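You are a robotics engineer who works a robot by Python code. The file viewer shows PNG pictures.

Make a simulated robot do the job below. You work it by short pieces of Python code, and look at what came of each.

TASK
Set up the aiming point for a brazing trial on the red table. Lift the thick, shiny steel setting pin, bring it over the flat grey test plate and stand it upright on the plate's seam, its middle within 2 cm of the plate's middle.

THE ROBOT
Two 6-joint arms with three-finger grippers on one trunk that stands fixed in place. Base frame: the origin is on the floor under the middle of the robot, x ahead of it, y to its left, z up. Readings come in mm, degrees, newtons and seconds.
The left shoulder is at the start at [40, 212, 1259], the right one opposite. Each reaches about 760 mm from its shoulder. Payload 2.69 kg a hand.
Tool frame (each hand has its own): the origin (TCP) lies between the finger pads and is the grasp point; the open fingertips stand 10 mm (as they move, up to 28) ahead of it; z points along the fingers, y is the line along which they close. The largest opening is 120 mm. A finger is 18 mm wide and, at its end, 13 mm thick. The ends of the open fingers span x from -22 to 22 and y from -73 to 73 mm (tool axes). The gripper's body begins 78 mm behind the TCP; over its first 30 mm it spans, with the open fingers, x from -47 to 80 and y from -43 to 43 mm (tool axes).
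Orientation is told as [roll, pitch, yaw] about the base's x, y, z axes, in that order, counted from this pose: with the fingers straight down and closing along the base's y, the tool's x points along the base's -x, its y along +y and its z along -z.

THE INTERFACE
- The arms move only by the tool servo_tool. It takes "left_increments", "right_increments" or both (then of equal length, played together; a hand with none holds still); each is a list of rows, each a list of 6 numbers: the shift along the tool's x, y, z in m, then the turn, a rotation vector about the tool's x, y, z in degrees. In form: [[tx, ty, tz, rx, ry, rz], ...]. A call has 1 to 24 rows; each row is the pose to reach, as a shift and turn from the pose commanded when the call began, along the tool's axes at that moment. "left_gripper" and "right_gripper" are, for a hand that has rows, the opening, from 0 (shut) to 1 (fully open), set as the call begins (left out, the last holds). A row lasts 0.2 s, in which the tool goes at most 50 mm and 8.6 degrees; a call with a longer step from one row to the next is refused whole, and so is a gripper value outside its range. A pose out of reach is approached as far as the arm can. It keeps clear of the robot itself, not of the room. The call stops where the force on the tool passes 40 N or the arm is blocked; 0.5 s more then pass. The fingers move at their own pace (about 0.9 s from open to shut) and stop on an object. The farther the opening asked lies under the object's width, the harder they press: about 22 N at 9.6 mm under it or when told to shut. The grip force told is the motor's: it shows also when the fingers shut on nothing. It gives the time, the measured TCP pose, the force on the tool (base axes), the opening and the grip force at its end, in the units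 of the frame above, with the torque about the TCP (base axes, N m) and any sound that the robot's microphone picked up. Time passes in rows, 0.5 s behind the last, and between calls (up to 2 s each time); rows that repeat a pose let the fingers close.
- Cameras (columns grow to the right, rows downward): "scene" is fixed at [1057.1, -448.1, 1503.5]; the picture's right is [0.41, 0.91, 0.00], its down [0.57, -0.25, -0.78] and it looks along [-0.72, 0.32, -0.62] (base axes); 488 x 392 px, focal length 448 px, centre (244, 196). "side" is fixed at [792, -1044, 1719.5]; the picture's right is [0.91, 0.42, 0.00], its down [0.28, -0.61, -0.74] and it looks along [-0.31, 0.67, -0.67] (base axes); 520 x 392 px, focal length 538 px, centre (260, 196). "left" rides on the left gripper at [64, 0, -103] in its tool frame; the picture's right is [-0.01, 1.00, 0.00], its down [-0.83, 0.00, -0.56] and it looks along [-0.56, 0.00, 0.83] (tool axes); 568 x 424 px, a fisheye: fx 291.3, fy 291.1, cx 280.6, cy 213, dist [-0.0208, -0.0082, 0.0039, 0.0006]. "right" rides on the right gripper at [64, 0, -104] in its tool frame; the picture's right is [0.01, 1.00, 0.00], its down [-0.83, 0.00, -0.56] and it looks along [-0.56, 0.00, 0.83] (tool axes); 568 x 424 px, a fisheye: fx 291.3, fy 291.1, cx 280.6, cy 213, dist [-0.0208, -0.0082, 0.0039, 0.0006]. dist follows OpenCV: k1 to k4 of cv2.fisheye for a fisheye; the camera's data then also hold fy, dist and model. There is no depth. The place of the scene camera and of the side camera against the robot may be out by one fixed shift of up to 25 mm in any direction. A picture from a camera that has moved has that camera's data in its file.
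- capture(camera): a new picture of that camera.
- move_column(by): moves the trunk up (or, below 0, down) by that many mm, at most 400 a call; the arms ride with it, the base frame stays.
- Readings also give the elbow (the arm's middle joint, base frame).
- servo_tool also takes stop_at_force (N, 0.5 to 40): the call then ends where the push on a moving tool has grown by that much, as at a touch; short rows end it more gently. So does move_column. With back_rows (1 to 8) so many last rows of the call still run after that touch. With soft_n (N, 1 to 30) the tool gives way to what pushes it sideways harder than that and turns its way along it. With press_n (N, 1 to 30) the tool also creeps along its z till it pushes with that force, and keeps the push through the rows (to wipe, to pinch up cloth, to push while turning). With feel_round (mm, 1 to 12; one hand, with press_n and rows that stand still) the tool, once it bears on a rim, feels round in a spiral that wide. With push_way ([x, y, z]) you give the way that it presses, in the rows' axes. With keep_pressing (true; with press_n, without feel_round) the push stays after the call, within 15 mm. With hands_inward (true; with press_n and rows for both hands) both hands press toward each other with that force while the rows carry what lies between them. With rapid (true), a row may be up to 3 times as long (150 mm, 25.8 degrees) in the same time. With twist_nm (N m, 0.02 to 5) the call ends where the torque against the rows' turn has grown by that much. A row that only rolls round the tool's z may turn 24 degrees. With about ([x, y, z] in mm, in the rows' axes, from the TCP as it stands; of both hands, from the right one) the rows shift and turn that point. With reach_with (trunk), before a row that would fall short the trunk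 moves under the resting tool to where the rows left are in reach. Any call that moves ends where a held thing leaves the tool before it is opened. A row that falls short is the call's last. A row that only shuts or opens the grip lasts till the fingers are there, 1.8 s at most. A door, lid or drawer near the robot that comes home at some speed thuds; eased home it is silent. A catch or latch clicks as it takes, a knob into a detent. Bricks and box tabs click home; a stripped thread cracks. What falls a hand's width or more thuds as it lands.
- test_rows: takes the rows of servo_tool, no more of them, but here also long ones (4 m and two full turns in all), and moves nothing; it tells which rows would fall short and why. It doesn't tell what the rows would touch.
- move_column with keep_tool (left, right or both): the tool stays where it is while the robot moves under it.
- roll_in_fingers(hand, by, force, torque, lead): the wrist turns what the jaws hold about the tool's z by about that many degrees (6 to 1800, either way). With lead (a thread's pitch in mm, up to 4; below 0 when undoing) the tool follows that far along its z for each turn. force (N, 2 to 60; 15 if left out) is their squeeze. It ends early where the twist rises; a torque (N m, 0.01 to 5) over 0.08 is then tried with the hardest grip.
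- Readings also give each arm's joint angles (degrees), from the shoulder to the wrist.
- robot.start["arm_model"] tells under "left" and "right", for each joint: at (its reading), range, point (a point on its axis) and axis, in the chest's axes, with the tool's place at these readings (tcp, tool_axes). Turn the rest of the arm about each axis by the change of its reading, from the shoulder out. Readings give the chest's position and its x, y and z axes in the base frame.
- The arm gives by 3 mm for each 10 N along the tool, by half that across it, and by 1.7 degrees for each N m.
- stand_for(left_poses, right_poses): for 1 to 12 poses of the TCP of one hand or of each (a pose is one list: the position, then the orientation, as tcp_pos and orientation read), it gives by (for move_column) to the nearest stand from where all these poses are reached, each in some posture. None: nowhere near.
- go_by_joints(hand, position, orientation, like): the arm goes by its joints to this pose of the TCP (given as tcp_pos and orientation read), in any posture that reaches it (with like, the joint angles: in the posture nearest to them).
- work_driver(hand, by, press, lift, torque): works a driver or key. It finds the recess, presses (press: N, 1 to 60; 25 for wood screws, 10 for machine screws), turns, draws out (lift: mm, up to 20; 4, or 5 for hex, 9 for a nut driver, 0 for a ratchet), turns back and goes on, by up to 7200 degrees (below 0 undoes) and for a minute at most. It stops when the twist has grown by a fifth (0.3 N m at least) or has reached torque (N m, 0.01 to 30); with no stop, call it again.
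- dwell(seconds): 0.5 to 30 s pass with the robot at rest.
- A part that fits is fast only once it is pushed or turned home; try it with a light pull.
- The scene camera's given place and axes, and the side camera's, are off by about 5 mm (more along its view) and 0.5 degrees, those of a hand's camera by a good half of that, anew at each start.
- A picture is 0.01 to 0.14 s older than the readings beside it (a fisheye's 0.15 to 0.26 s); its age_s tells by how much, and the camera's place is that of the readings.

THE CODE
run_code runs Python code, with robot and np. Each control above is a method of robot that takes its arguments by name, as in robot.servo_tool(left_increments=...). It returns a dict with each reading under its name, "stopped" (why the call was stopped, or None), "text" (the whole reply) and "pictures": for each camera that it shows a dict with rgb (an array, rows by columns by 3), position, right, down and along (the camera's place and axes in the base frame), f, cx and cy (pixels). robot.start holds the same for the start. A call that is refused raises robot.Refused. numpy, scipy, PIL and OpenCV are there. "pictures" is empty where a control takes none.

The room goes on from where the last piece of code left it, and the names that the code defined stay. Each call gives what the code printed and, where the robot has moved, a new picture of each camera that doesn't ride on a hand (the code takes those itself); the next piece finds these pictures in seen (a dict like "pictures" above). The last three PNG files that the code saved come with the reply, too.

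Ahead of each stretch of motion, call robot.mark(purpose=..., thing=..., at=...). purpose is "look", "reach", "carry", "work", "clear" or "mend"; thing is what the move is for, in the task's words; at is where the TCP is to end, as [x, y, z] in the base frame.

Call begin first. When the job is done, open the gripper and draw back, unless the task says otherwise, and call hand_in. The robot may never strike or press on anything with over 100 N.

Request:
begin()

```text
The code runs in /workdir/runs/start0.
t: 0.0
left_tcp_pos: [552.2, 213.4, 1011.9]
left_orientation: [-0.1, 0.0, 0.1]
left_contact_force: [-0.4, -0.7, 0.0]
left_moment: [-0.02, 0.0, -0.03]
left_opening: 120.1
left_grasp_force: 0.0
left_joint angles: [66.5, 0.0, 0.0, 45.6, 0.0, -112.1, -0.1]
left_elbow: [318.9, 210.3, 1172.0]
right_tcp_pos: [276.3, -383.3, 1096.9]
right_orientation: [0.0, 0.0, 0.0]
right_contact_force: [0.0, 0.1, 0.1]
right_moment: [0.01, 0.01, 0.01]
right_opening: 120.0
right_grasp_force: 0.1
right_joint angles: [3.3, 104.7, 0.0, 125.4, -76.0, 84.3, -145.8]
right_elbow: [61.8, -498.5, 1334.1]
trunk travel left (down, up): [-386.0, 111.0]
chest position: [-0.1, -0.2, 1259.2]
chest axes: [[1.0, 0.0002, -0.0002], [-0.0002, 1.0, 0.0001], [0.0002, -0.0001, 1.0]]
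at 0 s; pictures: scene, side
```

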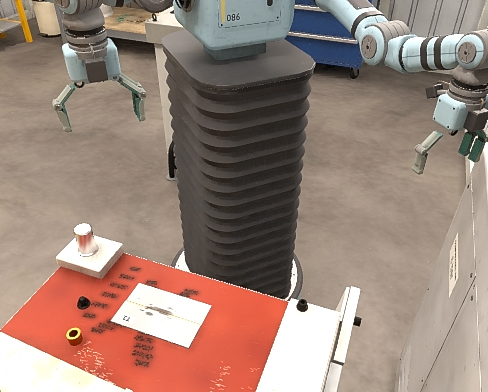

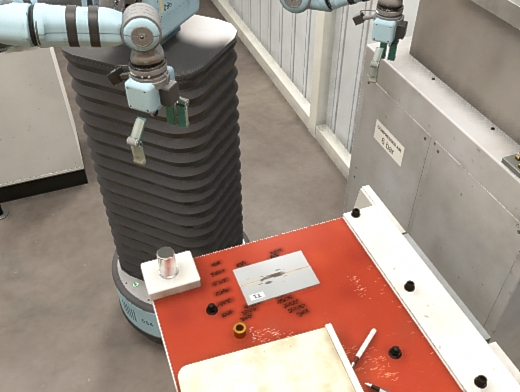

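```python
from PIL import Image
import cv2
S=robot.start
print(S.keys())
for k,p in S['pictures'].items():
    print(k,{a:b for a,b in p.items() if a!='rgb'})
def zoom(p,box,s,name):
    im=Image.fromarray(p['rgb']).crop(box); im=im.resize((im.width*s,im.height*s),Image.BICUBIC); im.save(name)
zoom(S['pictures']['scene'],(30,200,250,380),5,'a.png')
zoom(S['pictures']['side'],(130,220,350,360),5,'b.png')
r=robot.capture(camera='right')
print(r['text'])
pr=r['pictures']['right']
print({a:b for a,b in pr.items() if a!='rgb'})
zoom(pr,(0,0,568,424),2,'c.png')
```

```text
dict_keys(['stopped', 'text', 't', 'left_tcp_pos', 'left_orientation', 'left_contact_force', 'left_moment', 'left_opening', 'left_grasp_force', 'left_joint angles', 'left_elbow', 'right_tcp_pos', 'right_orientation', 'right_contact_force', 'right_moment', 'right_opening', 'right_grasp_force', 'right_joint angles', 'right_elbow', 'trunk travel left (down, up)', 'chest position', 'chest axes', 'pictures', 'arm_model'])
scene {'position': array([1057.1, -448.1, 1503.5]), 'right': array([0.4099, 0.9121, 0.    ]), 'down': array([ 0.5654, -0.2541, -0.7847]), 'along': array([-0.7157,  0.3217, -0.6199]), 'f': 448.5, 'cx': 244.0, 'cy': 196.0, 'age_s': 0.094}
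right {'position': array([ 210.8, -384.8, 1199.6]), 'right': array([-0.0046,  1.    , -0.0013]), 'down': array([0.8307, 0.0045, 0.5567]), 'along': array([ 0.5566,  0.0014, -0.8307]), 'f': 291.3, 'cx': 280.6, 'cy': 213.0, 'fy': 291.1, 'dist': array([-0.0208, -0.0082,  0.0039,  0.0006]), 'model': 'fisheye', 'age_s': 0.233}
left {'position': array([ 488.9,  210.7, 1114. ]), 'right': array([5.1e-03, 1.0e+00, 4.0e-04]), 'down': array([ 0.8311, -0.0044,  0.5561]), 'along': array([ 0.5561, -0.0026, -0.8311]), 'f': 291.3, 'cx': 280.6, 'cy': 213.0, 'fy': 291.1, 'dist': array([-0.0208, -0.0082,  0.0039,  0.0006]), 'model': 'fisheye', 'age_s': 0.185}
side {'position': array([  792. , -1044. ,  1719.5]), 'right': array([0.9093, 0.4162, 0.    ]), 'down': array([ 0.2793, -0.6101, -0.7415]), 'along': array([-0.3086,  0.6742, -0.671 ]), 'f': 538.5, 'cx': 260.0, 'cy': 196.0, 'age_s': 0.087}
taken
{'position': array([ 210.8, -384.8, 1199.6]), 'right': array([-0.0046,  1.    , -0.0013]), 'down': array([0.8307, 0.0045, 0.5567]), 'along': array([ 0.5566,  0.0014, -0.8307]), 'f': 291.3, 'cx': 280.6, 'cy': 213.0, 'fy': 291.1, 'dist': array([-0.0208, -0.0082,  0.0039,  0.0006]), 'model': 'fisheye', 'age_s': 0.233}
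at 0 s; pictures: a.png, b.png, c.png
```

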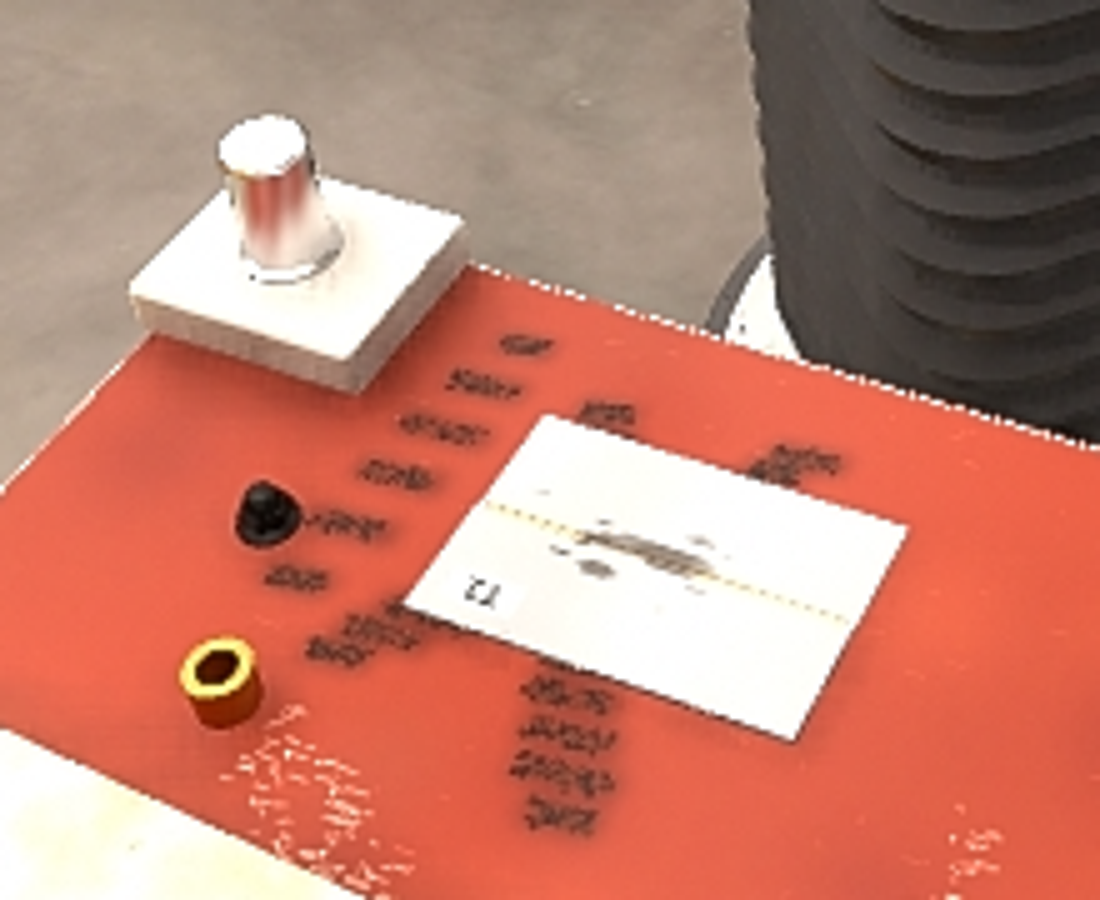

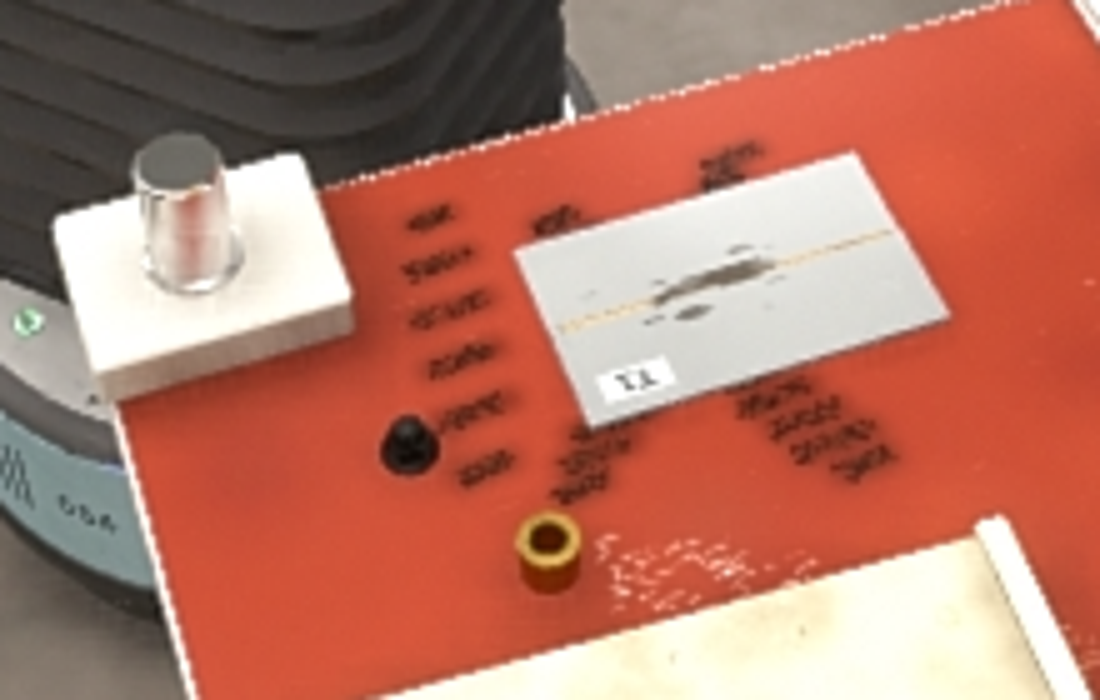

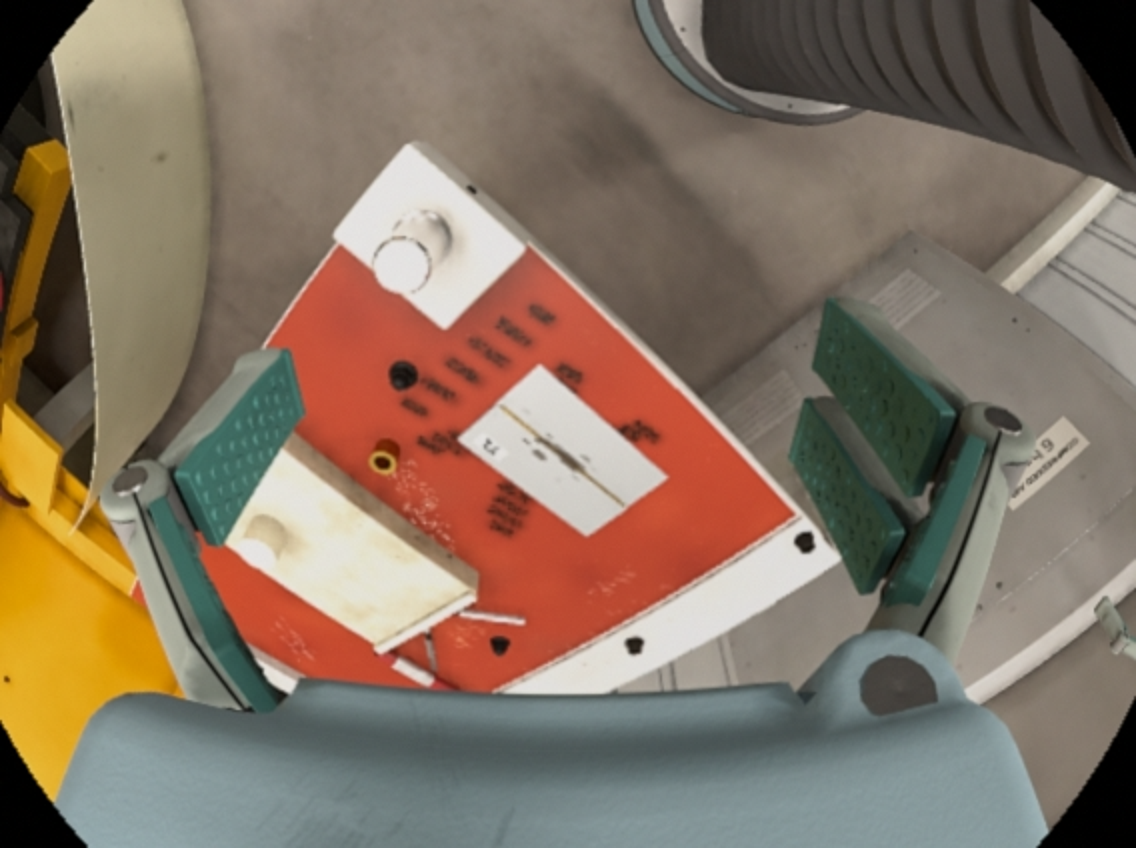

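```python
ps,pd=S['pictures']['scene'],S['pictures']['side']
def ray(p,u,v):
    if p.get('model')=='fisheye':
        K=np.array([[p['f'],0,p['cx']],[0,p['fy'],p['cy']],[0,0,1.]])
        x,y=cv2.fisheye.undistortPoints(np.array([[[u,v]]],float),K,np.array(p['dist']))[0,0]
    else:
        x,y=(u-p['cx'])/p['f'],(v-p['cy'])/p['f']
    d=x*p['right']+y*p['down']+p['along']
    return np.array(p['position'],float),d/np.linalg.norm(d)
def proj(p,X):
    d=np.array(X,float)-p['position']; c=np.array([d@p['right'],d@p['down'],d@p['along']])
    if p.get('model')=='fisheye':
        r=np.hypot(c[0],c[1]); th=np.arctan2(r,c[2]); k=p['dist']
        td=th*(1+k[0]*th**2+k[1]*th**4+k[2]*th**6+k[3]*th**8)
        return np.array([p['cx']+p['f']*td*c[0]/r,p['cy']+p['fy']*td*c[1]/r])
    return np.array([p['cx']+p['f']*c[0]/c[2],p['cy']+p['f']*c[1]/c[2]])
def tri(rs):
    A=np.zeros((3,3));b=np.zeros(3)
    for o,d in rs:
        M=np.eye(3)-np.outer(d,d);A+=M;b+=M@o
    X=np.linalg.solve(A,b)
    return X,[round(float(np.linalg.norm(np.cross(X-o,d))),1) for o,d in rs]
def onz(r,z): o,d=r; return o+d*(z-o[2])/d[2]
A=lambda x,y:ray(ps,30+x/5-.5,200+y/5-.5)
B=lambda x,y:ray(pd,130+x/5-.5,220+y/5-.5)
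C=lambda x,y:ray(pr,x/2-.5,y/2-.5)
pts={'pintop':(A(264,145),B(177,162),C(402,264)),
'pl1':(A(546,414),B(514,252),C(541,365)),
'pl2':(A(908,526),B(853,152),C(668,477)),
'pl3':(A(796,741),B(950,316),C(587,536)),
'pl4':(A(404,603),B(590,427),C(458,437)),
'brass':(A(217,667),B(548,539),C(383,462)),
'blk1':(A(465,219),B(299,154),C(526,247)),
'blk2':(A(345,360),B(351,296),C(446,328)),
'blk3':(A(131,290),B(97,375),C(334,237)),
}
np.set_printoptions(precision=1,suppress=True)
for k,v in pts.items(): print(k,tri(v),tri(v[:2]))
zoom(ps,(50,210,130,290),12,'a.png')
zoom(pd,(132,232,212,312),12,'b.png')
zoom(pr,(155,60,275,180),8,'c.png')
```

```text
pintop (array([ 311. , -467.5,  898.8]), [8.0, 10.8, 8.0]) (array([ 320.9, -467.2,  906.5]), [7.6, 7.6])
pl1 (array([ 421.1, -392.7,  814.2]), [6.1, 12.6, 10.3]) (array([ 431.8, -393. ,  826.9]), [6.8, 6.8])
pl2 (array([ 532.9, -280.8,  812.6]), [4.5, 15.9, 13.8]) (array([ 544. , -283.3,  831.1]), [7.2, 7.2])
pl3 (array([ 603.9, -349.9,  813.1]), [4.4, 15.3, 13.7]) (array([ 613.9, -350.9,  831.5]), [6.4, 6.4])
pl4 (array([ 489.2, -462. ,  813.5]), [5.7, 13.1, 11.2]) (array([ 500.7, -461.8,  828.5]), [6.1, 6.1])
brass (array([ 502.8, -526.1,  830.2]), [6.1, 12.2, 10.2]) (array([ 513.7, -525.3,  844.1]), [5.9, 5.9])
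blk1 (array([ 321.5, -400.2,  839.1]), [7.3, 12.2, 10.2]) (array([ 332.1, -399.6,  848.5]), [7.6, 7.6])
blk2 (array([ 379.7, -458.7,  836.9]), [8.1, 12.6, 9.3]) (array([ 391.8, -459.2,  849.4]), [7.9, 7.9])
blk3 (array([ 306.8, -532.8,  837.9]), [7.1, 8.5, 6.4]) (array([ 315.5, -532.6,  845.1]), [6.3, 6.3])
at 0 s; pictures: a.png, b.png, c.png
```

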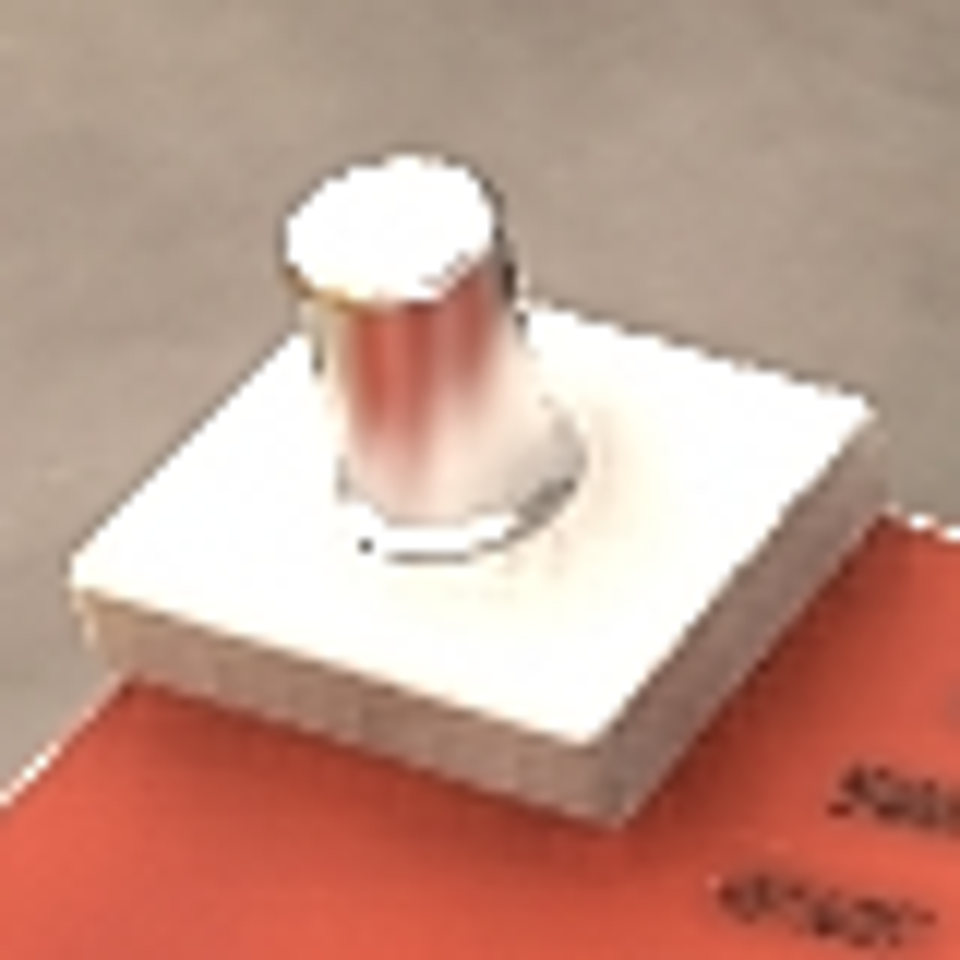

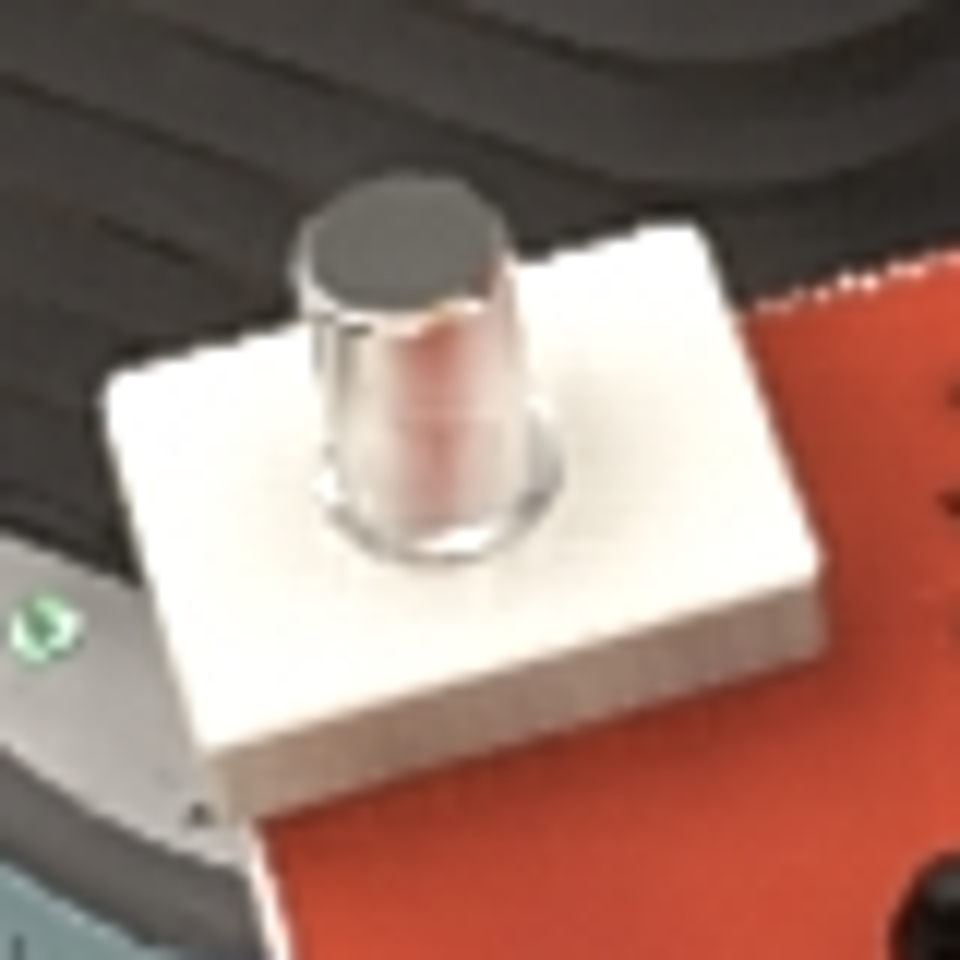

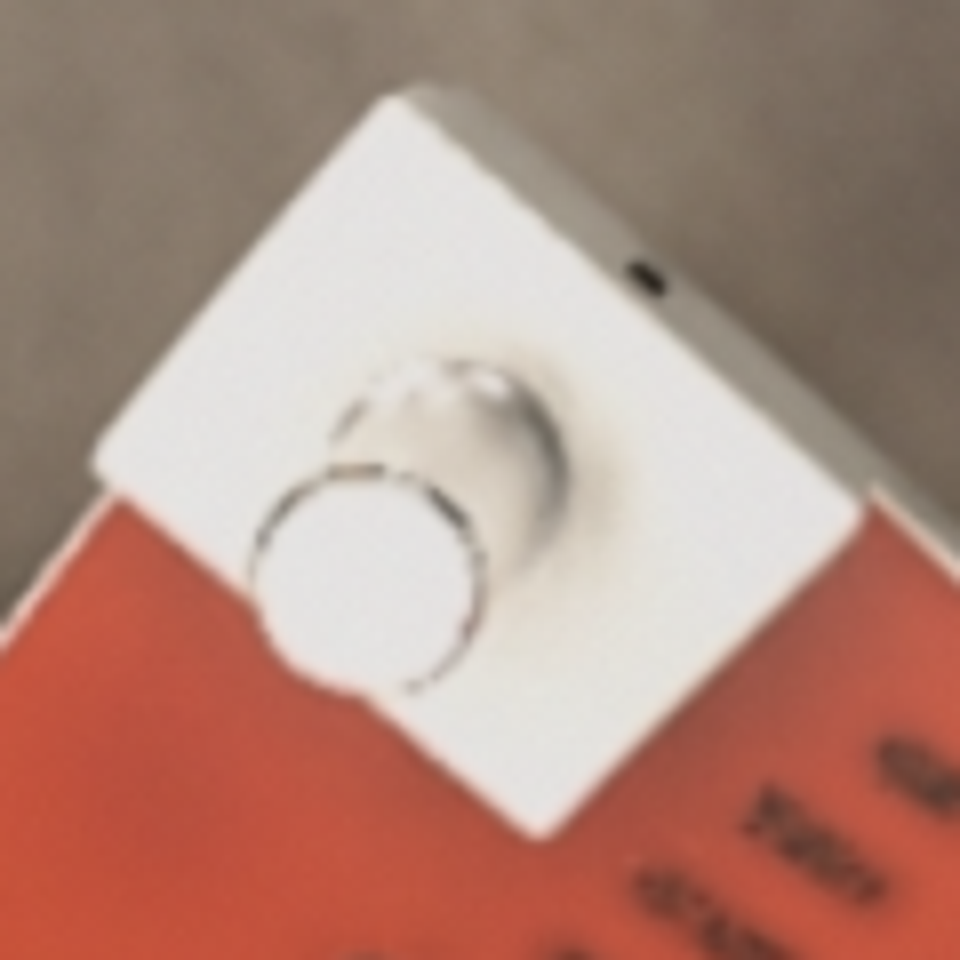

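```python
pl=S['pictures']['left']
zoom(pl,(0,0,568,424),2,'a.png')
zoom(ps,(30,20,170,150),8,'b.png')
zoom(pd,(100,50,220,180),8,'c.png')
for p in (ps,pd):
    T=np.array(S['right_tcp_pos'])
    print(proj(p,T),proj(p,T+[0,-66,-10]),proj(p,T+[13,66,-10]),proj(p,T+[-13,66,-10]))
```

```text
[103.3 121.1] [ 67.6 133.3] [140.9 121.9] [137.6 115.9]
[157.8 151. ] [138.9 175.3] [182.1 138.3] [170.9 135.1]
at 0 s; pictures: a.png, b.png, c.png
```

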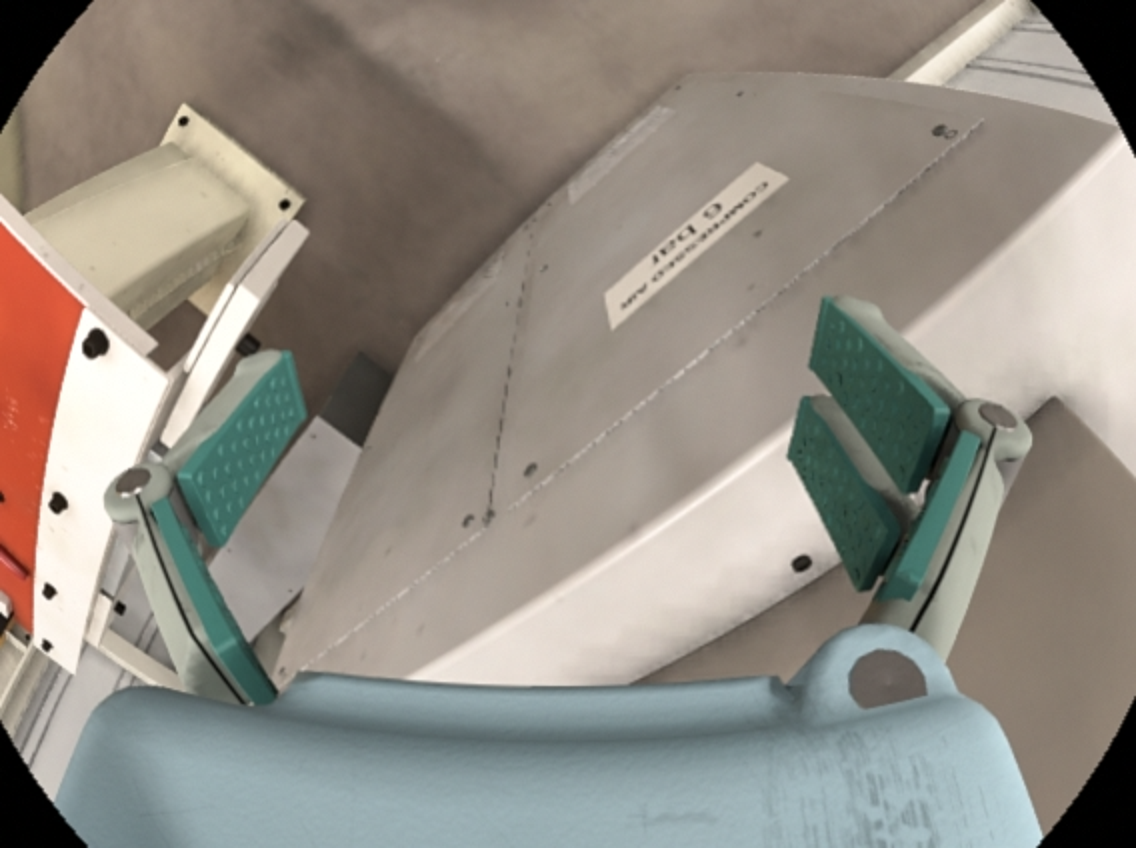

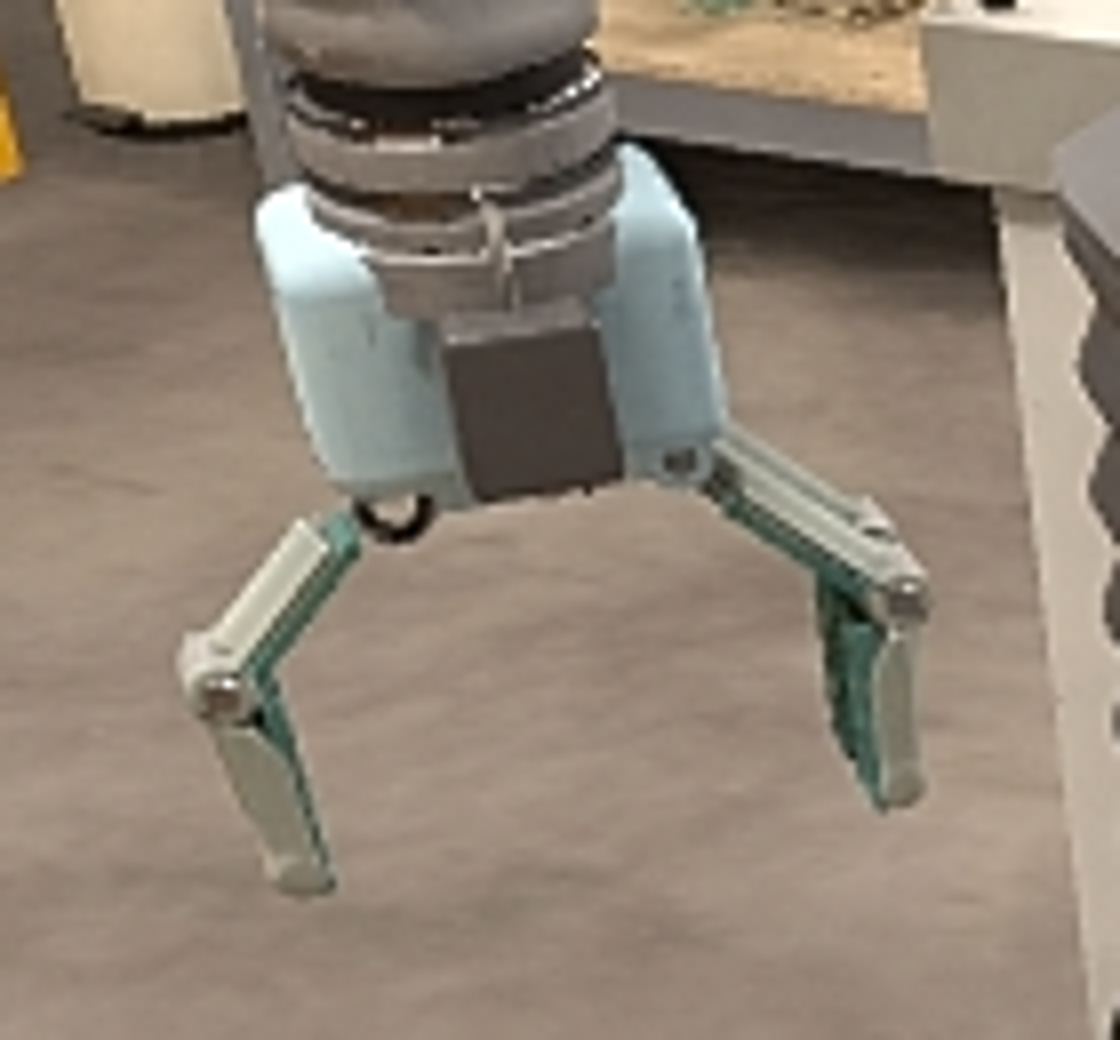

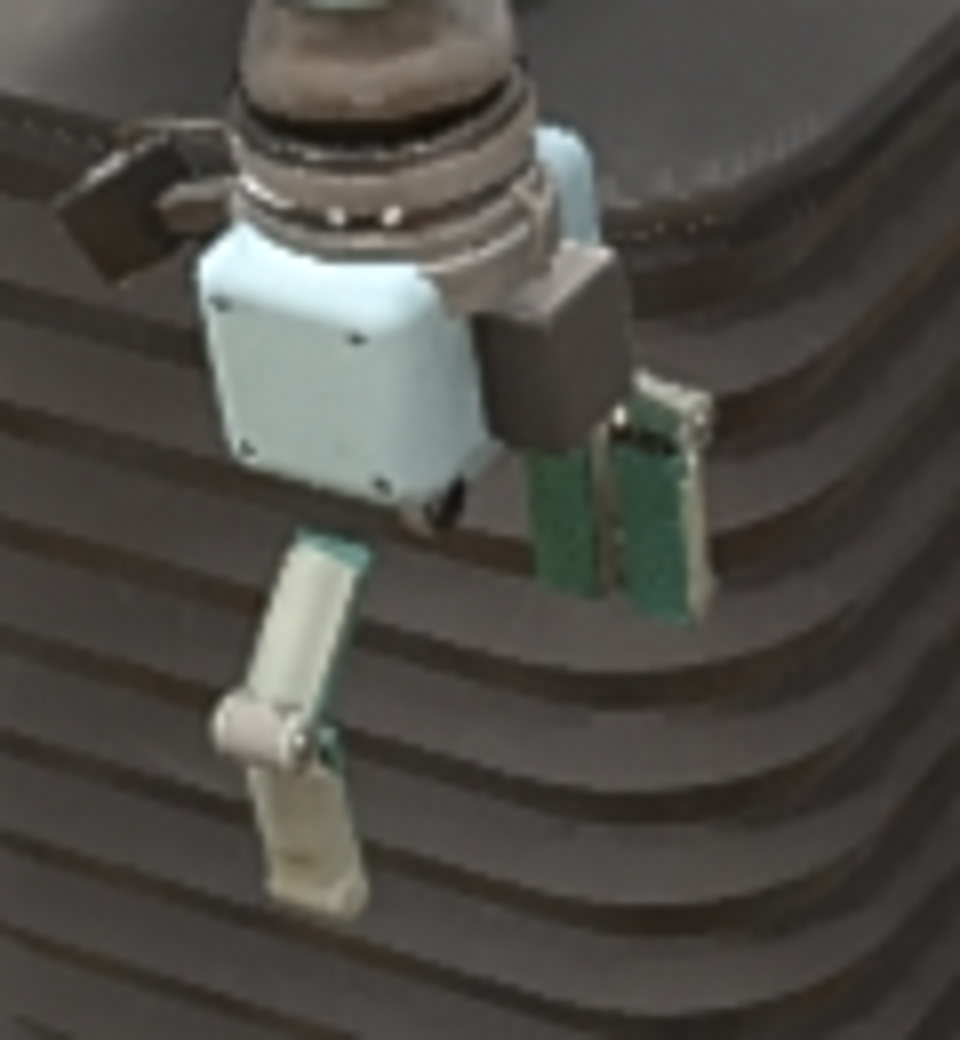

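```python
from scipy.optimize import least_squares
from scipy.spatial.transform import Rotation as Rot
a5=lambda x,y:('scene',30+x/5-.5,200+y/5-.5)
b5=lambda x,y:('side',130+x/5-.5,220+y/5-.5)
c2=lambda x,y:('r0',x/2-.5,y/2-.5)
a12=lambda x,y:('scene',50+x/12-.5,210+y/12-.5)
b12=lambda x,y:('side',132+x/12-.5,232+y/12-.5)
c8=lambda x,y:('r0',155+x/8-.5,60+y/8-.5)
obs={'pintop':[a12(392,231),b12(404,245),c8(368,582)],
'pinbase':[a12(460,470),b12(440,475),c8(448,478)],
'pl1':[a5(546,414),b5(514,252),c2(541,365)],
'pl2':[a5(908,526),b5(853,152),c2(668,477)],
'pl3':[a5(796,741),b5(950,316),c2(587,536)],
'pl4':[a5(404,603),b5(590,427),c2(458,437)],
'brass':[a5(217,667),b5(548,539),c2(383,462)],
'blk1':[a12(878,405),b12(695,220),c8(868,512)],
'blk2':[a12(588,746),b12(825,572),c8(540,843)],
'blk3':[a12(62,580),b12(205,755),c8(88,462)],
'blk4':[b12(100,380),c8(395,92)],
'bolt':[('scene',302.5,304),('side',355.5,212),c2(806,542),('l0',95/2-.5,344/2-.5)],
'bolt2':[('side',409,286),c2(635,645),('l0',58/2-.5,502/2-.5)],
}
T=np.array(S['right_tcp_pos'])
known=[(T+[9,-60,-10],('scene',30+333/8-.5,20+889/8-.5)),(T+[22,60,-10],('scene',30+880/8-.5,20+810/8-.5)),
(T+[9,-73,-10],('side',100+350/8-.5,50+920/8-.5)),(T+[-9,-73,-10],('side',100+272/8-.5,50+899/8-.5)),
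(T+[22,60,-10],('side',100+690/8-.5,50+627/8-.5)),(T+[-22,60,-10],('side',100+540/8-.5,50+585/8-.5))]
cams={'scene':ps,'side':pd,'r0':pr,'l0':pl}
def adj(p,v):
    q=dict(p);R=Rot.from_rotvec(np.radians(v[3:])).as_matrix()
    q['position']=p['position']+v[:3]
    for k in('right','down','along'):q[k]=R@p[k]
    return q
def BA(obs,known,cams):
    names=list(obs);cn=list(cams)
    X0=[tri([ray(cams[c],u,v) for c,u,v in obs[n]])[0] for n in names]
    def f(x):
        cs={c:adj(cams[c],x[6*i:6*i+6]) for i,c in enumerate(cn)};r=[]
        for i,c in enumerate(cn):
            sg=[14]*3+[.4]*3 if c in('scene','side') else [2]*3+[.25]*3
            r+=list(x[6*i:6*i+6]/sg)
        P=x[6*len(cn):].reshape(-1,3)
        for n,X in zip(names,P):
            for c,u,v in obs[n]: r+=list((proj(cs[c],X)-[u,v])/.6)
        for X,(c,u,v) in known: r+=list((proj(cs[c],X)-[u,v])/1.)
        return np.array(r)
    s=least_squares(f,np.r_[np.zeros(6*len(cn)),np.ravel(X0)],loss='soft_l1')
    for i,c in enumerate(cn):print(c,s.x[6*i:6*i+6])
    P=dict(zip(names,s.x[6*len(cn):].reshape(-1,3)))
    for n in names:print(n,P[n])
    print('rms',np.sqrt(np.mean(s.fun**2)))
    return P,{c:adj(cams[c],s.x[6*i:6*i+6]) for i,c in enumerate(cn)}
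P,cs=BA(obs,known,cams)
print(np.mean([P['pl%d'%i] for i in(1,2,3,4)],0))
z=P['pintop'][2]
print(np.linalg.norm(onz(ray(cs['r0'],*c8(250,582)[1:]),z)-onz(ray(cs['r0'],*c8(487,582)[1:]),z)))
z=P['pinbase'][2]
print(np.linalg.norm(onz(ray(cs['r0'],*c8(326,478)[1:]),z)-onz(ray(cs['r0'],*c8(570,478)[1:]),z)))
print(S['arm_model']['right'])
zoom(pr,(90,190,290,360),5,'c.png')
```

```text
scene [-1.3 -3.8 -7.8 -0.1 -0.1 -0.2]
side [ -1.9  -7.2 -23.1  -0.3   0.1  -0.1]
r0 [ 2.6  1.9  0.6  0.2 -0.2  0.1]
l0 [-0.   0.5 -0.3  0.1  0.   0.1]
pintop [ 314.3 -473.9  884.4]
pinbase [ 314.4 -474.9  827.3]
pl1 [ 424.2 -397.8  801.3]
pl2 [ 535.7 -285.7  801.3]
pl3 [ 606.8 -355.4  802.8]
pl4 [ 492.6 -468.1  802.1]
brass [ 506.6 -532.8  819.7]
blk1 [ 323.7 -404.6  824.1]
blk2 [ 384.4 -465.2  824. ]
blk3 [ 308.3 -541.   823.3]
blk4 [ 247.9 -480.   824.9]
bolt [ 614.4 -131.8  813.7]
bolt2 [ 778.7 -294.8  812.6]
rms 0.383188323409015
[ 514.8 -376.8  801.8]
35.94005328897892
42.19067540199027
{'at': [3.31, 104.72, 0.0, 125.36, -76.03, 84.26, -145.78], 'range': [[-66.0, 170.0], [-23.0, 147.0], [0.0, 0.0], [2.0, 144.0], [-164.0, 164.0], [-115.0, 115.0], [-172.0, 172.0]], 'point': [[39.8, -147.2, 0.1], [39.8, -211.9, 0.1], [38.5, -296.9, 22.5], [63.1, -495.4, 76.1], [141.7, -474.5, 75.2], [275.3, -383.6, 59.0], [275.3, -383.6, 4.0]], 'axis': [[0.0, -1.0, 0.0001], [-0.9983, 0.0, -0.0579], [0.0, 0.0, 0.0], [-0.056, 0.2542, 0.9655], [0.8227, 0.5597, -0.0997], [-0.5625, 0.8268, -0.0002], [0.0004, 0.0, -1.0]], 'slides': [False, False, False, False, False, False, False], 'tcp': [275.4, -383.6, -161.4], 'tool_axes': [[-1.0, -0.0002, -0.0004], [-0.0002, 1.0, 0.0], [0.0004, 0.0, -1.0]]}
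at 0 s; pictures: c.png
```

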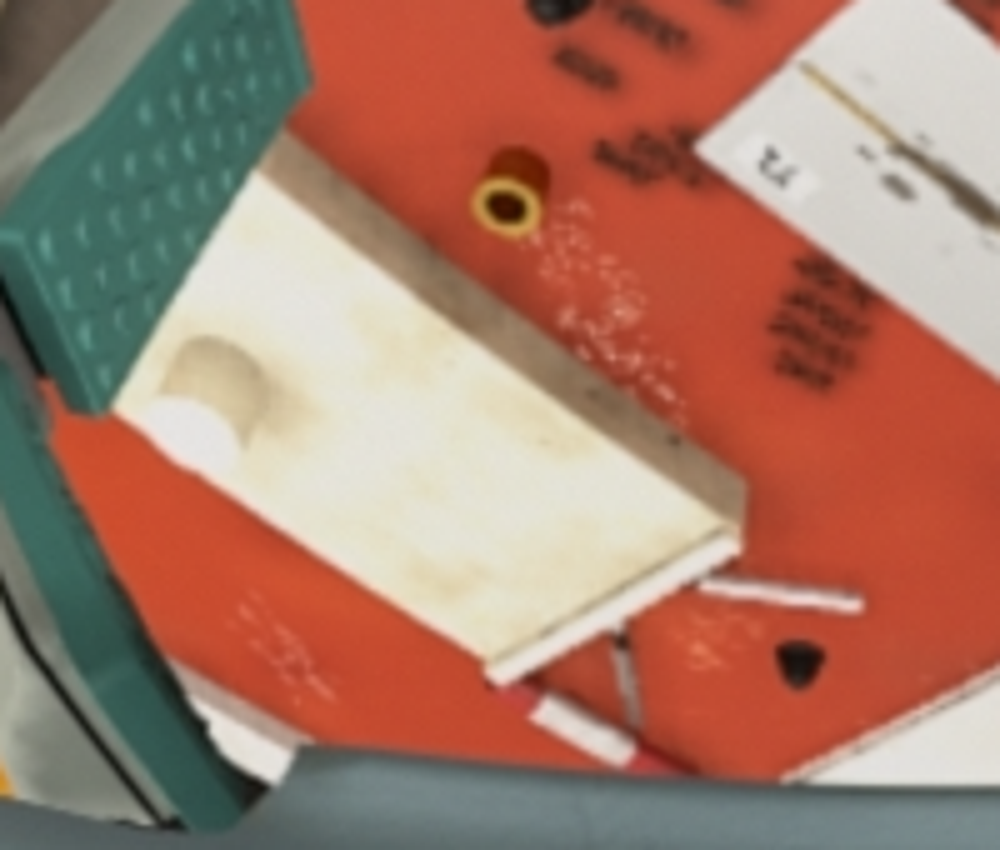

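```python
ims=[robot.capture(camera='right')['pictures']['right']['rgb'].astype(float) for _ in range(6)]
av=dict(pr);av['rgb']=np.mean(ims,0).astype(np.uint8)
zoom(av,(100,240,160,300),15,'a.png')
zoom(av,(175,85,245,155),13,'b.png')
for z in (830,850,870):
    X=onz(ray(cs['r0'],90+216/5-.5,190+385/5-.5),z);print(X,proj(cs['scene'],X),proj(cs['side'],X),proj(cs['side'],X+[0,0,50]))
zoom(pd,(150,290,520,392),3,'c.png')
```

```text
[ 592.7 -674.   830. ] [-18.2 407.4] [247.8 407.7] [247.3 393. ]
[ 572.2 -658.3  850. ] [-11.5 384.5] [240.6 388.9] [239.8 373.5]
[ 551.7 -642.6  870. ] [ -4.9 362.1] [233.4 370.3] [232.3 354.2]
at 0 s; pictures: a.png, b.png, c.png
```

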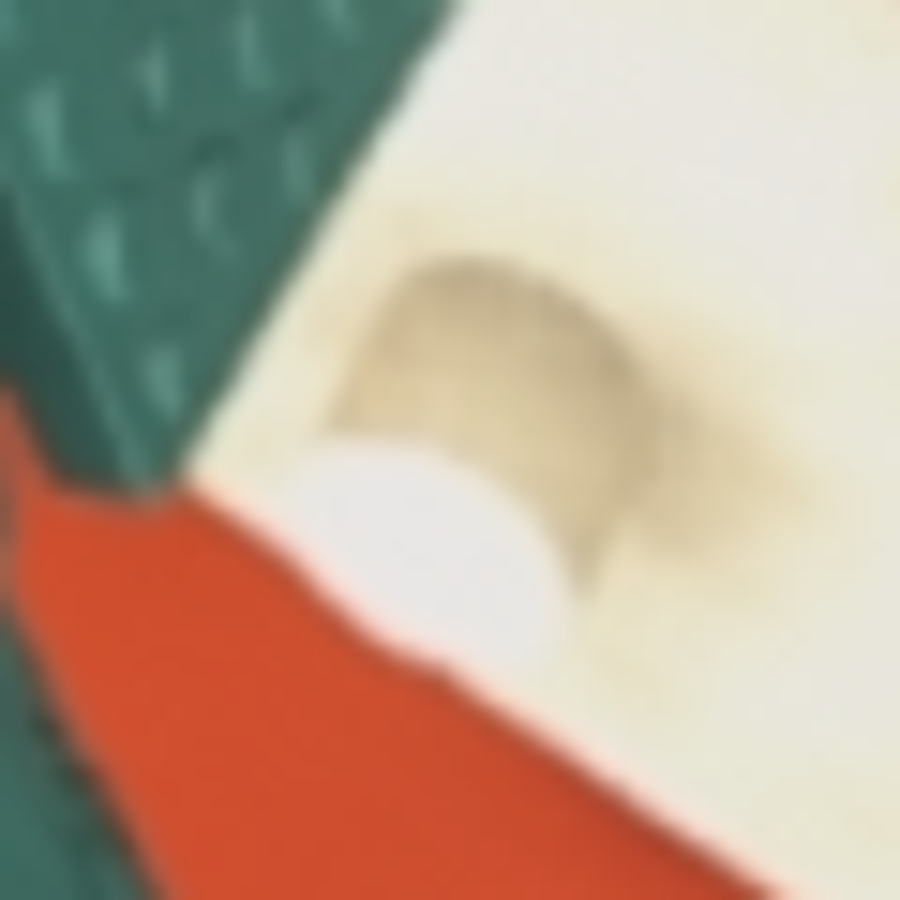

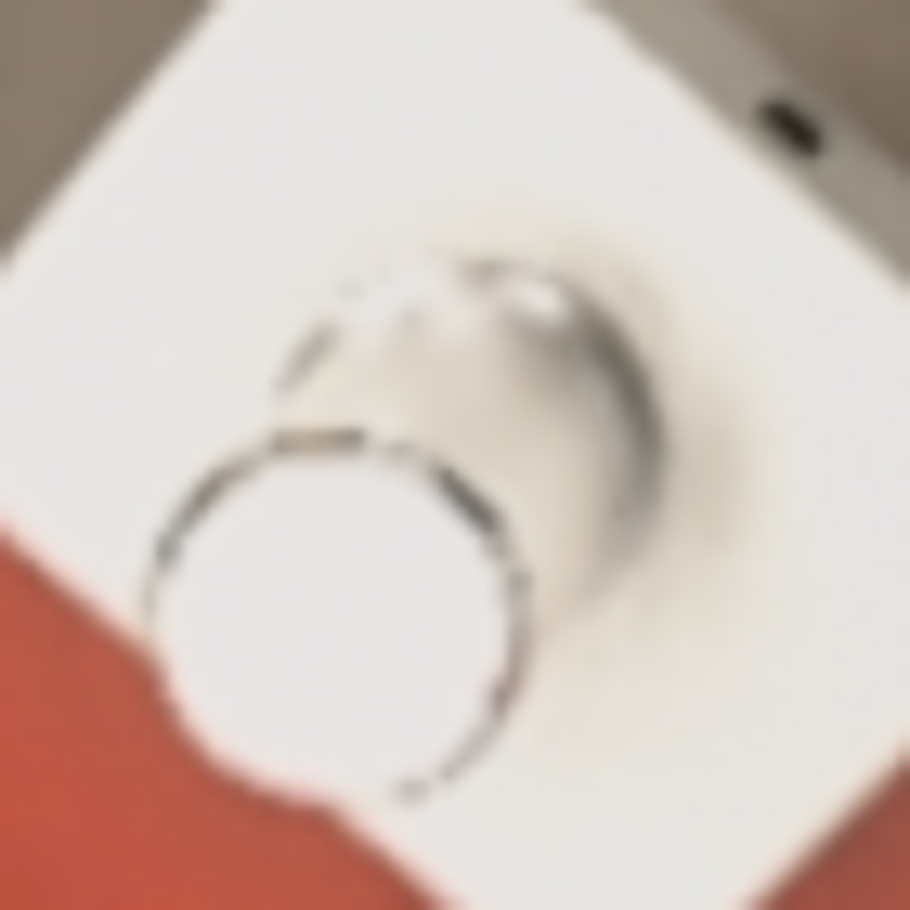

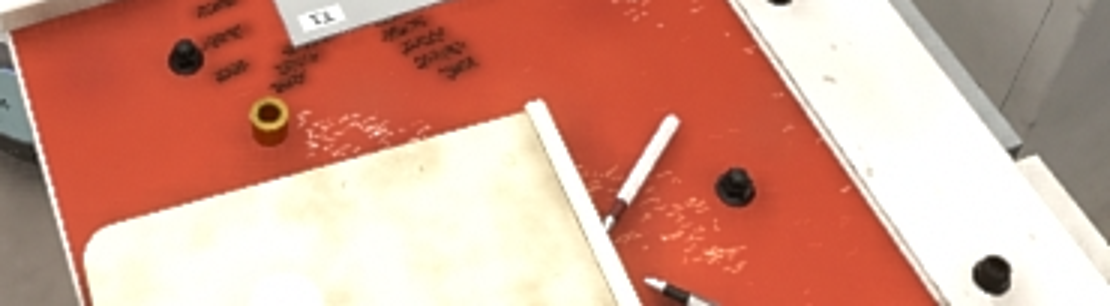

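```python
R0=np.diag([-1.,1,-1])
def Rof(o): return Rot.from_euler('xyz',o,degrees=True).as_matrix()@R0
def row(p0,o0,p,o):
    Ra=Rof(o0);Rb=Rof(o)
    return list(Ra.T@(np.array(p,float)-p0)/1000)+list(np.degrees(Rot.from_matrix(Ra.T@Rb).as_rotvec()))
p0=np.array(S['right_tcp_pos']);o0=S['right_orientation']
for yaw in (0,20,45,-20):
    W=[[314,-474,950],[314,-474,866],[314,-474,910],[515,-377,890],[515,-377,840]]
    print(yaw,robot.stand_for(right_poses=[w+[0,0,yaw] for w in W])['text'])
    print(robot.test_rows(right_increments=[row(p0,o0,w,[0,0,yaw]) for w in W])['text'])
```

```text
0 by: None
right hand would fall short: row 2, 4, 5 (row 2: joint 6 at its end (1 is at the shoulder); short by 11.0 mm and 1.0 degrees; the last pose is in reach with the trunk moved by -50.0 mm; with reach_with the robot looks for a place from which the rows are in reach)
20 by: None
right hand would fall short: row 1, 2, 3, 4, 5 (row 1: joint 6 at its end (1 is at the shoulder); short by 55.0 mm and 6.0 degrees; the last pose is in reach with the trunk moved by -50.0 mm; with reach_with the robot looks for a place from which the rows are in reach)
45 by: None
right hand would fall short: row 1, 2, 3, 4, 5 (row 1: the arm can't take that pose from this posture; short by 109.0 mm and 27.0 degrees; the last pose is in reach with the trunk moved by -50.0 mm; with reach_with the robot looks for a place from which the rows are in reach)
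-20 by: None
right hand would fall short: row 4, 5 (row 4: joint 4, 6 at its end (1 is at the shoulder); short by 44.0 mm and 0.0 degrees; the last pose is in reach with the trunk moved by -50.0 mm; with reach_with the robot looks for a place from which the rows are in reach)
at 0 s; pictures: scene, side
```

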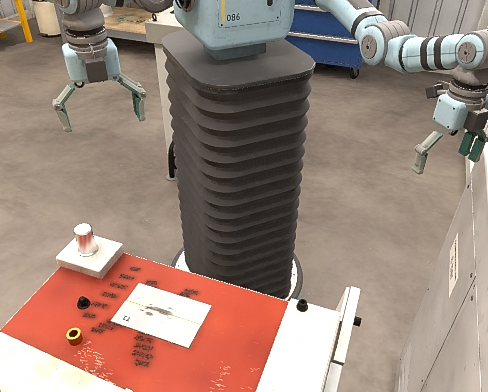

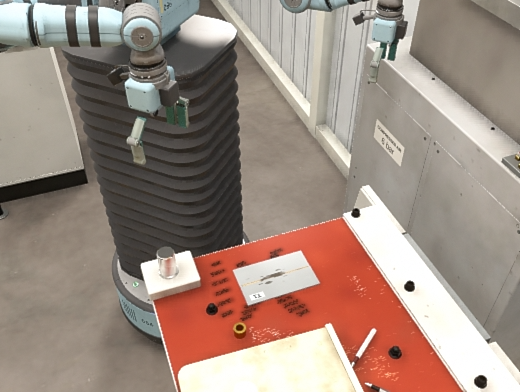

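```python
M=S['arm_model']['right']
def fk(q):
    p=np.array(M['tcp']);R=np.array(M['tool_axes']).T; el=np.array(M['point'][3])
    for i in range(6,-1,-1):
        ax=np.array(M['axis'][i])
        if not ax.any():continue
        Q=Rot.from_rotvec(ax/np.linalg.norm(ax)*np.radians(q[i]-M['at'][i])).as_matrix();c=np.array(M['point'][i])
        p=c+Q@(p-c);R=Q@R
        if i<3: el=c+Q@(el-c)
    return p,R,el
def ik(p,o,q0,cz):
    idx=[0,1,3,4,5,6]
    def f(x):
        q=np.zeros(7);q[idx]=x;P_,R,_=fk(q)
        return np.r_[P_+[0,0,cz]-p,5*np.degrees(Rot.from_matrix(R.T@Rof(o)).as_rotvec())]
    s=least_squares(f,np.array(q0)[idx]);q=np.zeros(7);q[idx]=s.x
    return q,np.linalg.norm(s.fun)
for dz in (-50,-80,-110,-150):
  for yaw in (-30,):
    q=np.array(M['at']);prev=p0+[0,0,dz];py=0
    print(dz,yaw)
    for w in W:
        for t in np.linspace(0,1,6)[1:]:
            q,e=ik(prev+(np.array(w)-prev)*t,[0,0,py+(yaw-py)*t],q,1259.2+dz)
        prev=np.array(w,float);py=yaw
        print('  ',w,q,round(e,1),fk(q)[2]+[0,0,1259.2+dz])
for yaw in (-30,-45,-60):
    print(yaw,robot.stand_for(right_poses=[w+[0,0,yaw] for w in W])['text'])
zoom(pd,(320,0,520,220),5,'a.png')
zoom(ps,(368,40,488,392),3,'b.png')
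```

```text
-50 -30
   [314, -474, 950] [   7.2   74.5    0.   101.7 -103.8  100.1 -138.6] 0.0 [  77.  -494.3 1134.9]
   [314, -474, 866] [   2.7   62.6    0.    96.2 -117.    95.5 -144.5] 0.0 [  73.8 -472.2 1076. ]
   [314, -474, 910] [   4.1   69.4    0.    99.8 -109.7   97.5 -140.8] 0.0 [  74.9 -486.3 1108.4]
   [515, -377, 890] [  56.7   20.1    0.    45.3 -168.8  103.4 -164.4] 0.0 [ 285.1 -312.6 1081.4]
   [515, -377, 840] [  56.2   19.1    0.    34.6 -169.5   92.3 -165.6] 0.0 [ 285.4 -307.6 1078.2]
-80 -30
   [314, -474, 950] [ -15.2  103.5    0.   102.2  -80.    72.3 -137.5] 0.0 [  84.5 -496.9 1238.4]
   [314, -474, 866] [ -41.   112.7    0.    98.8  -74.9   46.2 -138.7] 0.0 [ 134.8 -482.3 1246.6]
   [314, -474, 910] [ -26.4  106.6    0.   101.3  -79.2   60.9 -137.6] 0.0 [ 101.9 -492.8 1242.1]
   [515, -377, 890] [ -75.   159.5    0.    48.9   -6.3   55.3 -166.3] 0.0 [ 312.2 -314.6 1223.5]
   [515, -377, 840] [ -84.2  160.3    0.    42.    -2.4   53.6 -168.2] 0.0 [ 317.1 -310.8 1179.9]
-110 -30
   [314, -474, 950] [  -9.4  104.1    0.   102.1  -78.2   77.8 -138. ] 0.0 [  78.8 -496.2 1215.1]
   [314, -474, 866] [ -31.   108.4    0.   100.7  -78.2   56.3 -137.8] 0.0 [ 111.  -490.1 1214.3]
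   [314, -474, 910] [ -17.7  104.     0.   102.1  -80.1   69.8 -137.5] 0.0 [  87.6 -496.4 1208.3]
   [515, -377, 890] [ -70.4  159.2    0.    51.    -8.1   57.6 -165.3] 0.0 [ 307.3 -316.  1215. ]
   [515, -377, 840] [ -78.4  159.8    0.    46.7   -4.9   54.3 -167. ] 0.0 [ 314.8 -313.3 1177.4]
-150 -30
   [314, -474, 950] [  -5.2  108.1    0.   100.8  -73.1   81.5 -139.7] 0.0 [  75.6 -490.5 1197.6]
   [314, -474, 866] [ -18.7  104.2    0.   102.1  -80.1   68.7 -137.4] 0.0 [  89.1 -496.1 1168.5]
   [314, -474, 910] [  -9.4  104.1    0.   102.1  -78.2   77.8 -138. ] 0.0 [  78.8 -496.2 1175.1]
   [515, -377, 890] [ -65.2  159.1    0.    52.    -9.8   61.8 -164.5] 0.0 [ 299.9 -316.6 1199.3]
   [515, -377, 840] [ -71.9  159.3    0.    50.4   -7.5   56.8 -165.6] 0.0 [ 309.  -315.6 1168.2]
-30 by: None
-45 by: None
-60 by: None
at 0 s; pictures: scene, side, a.png, b.png
```

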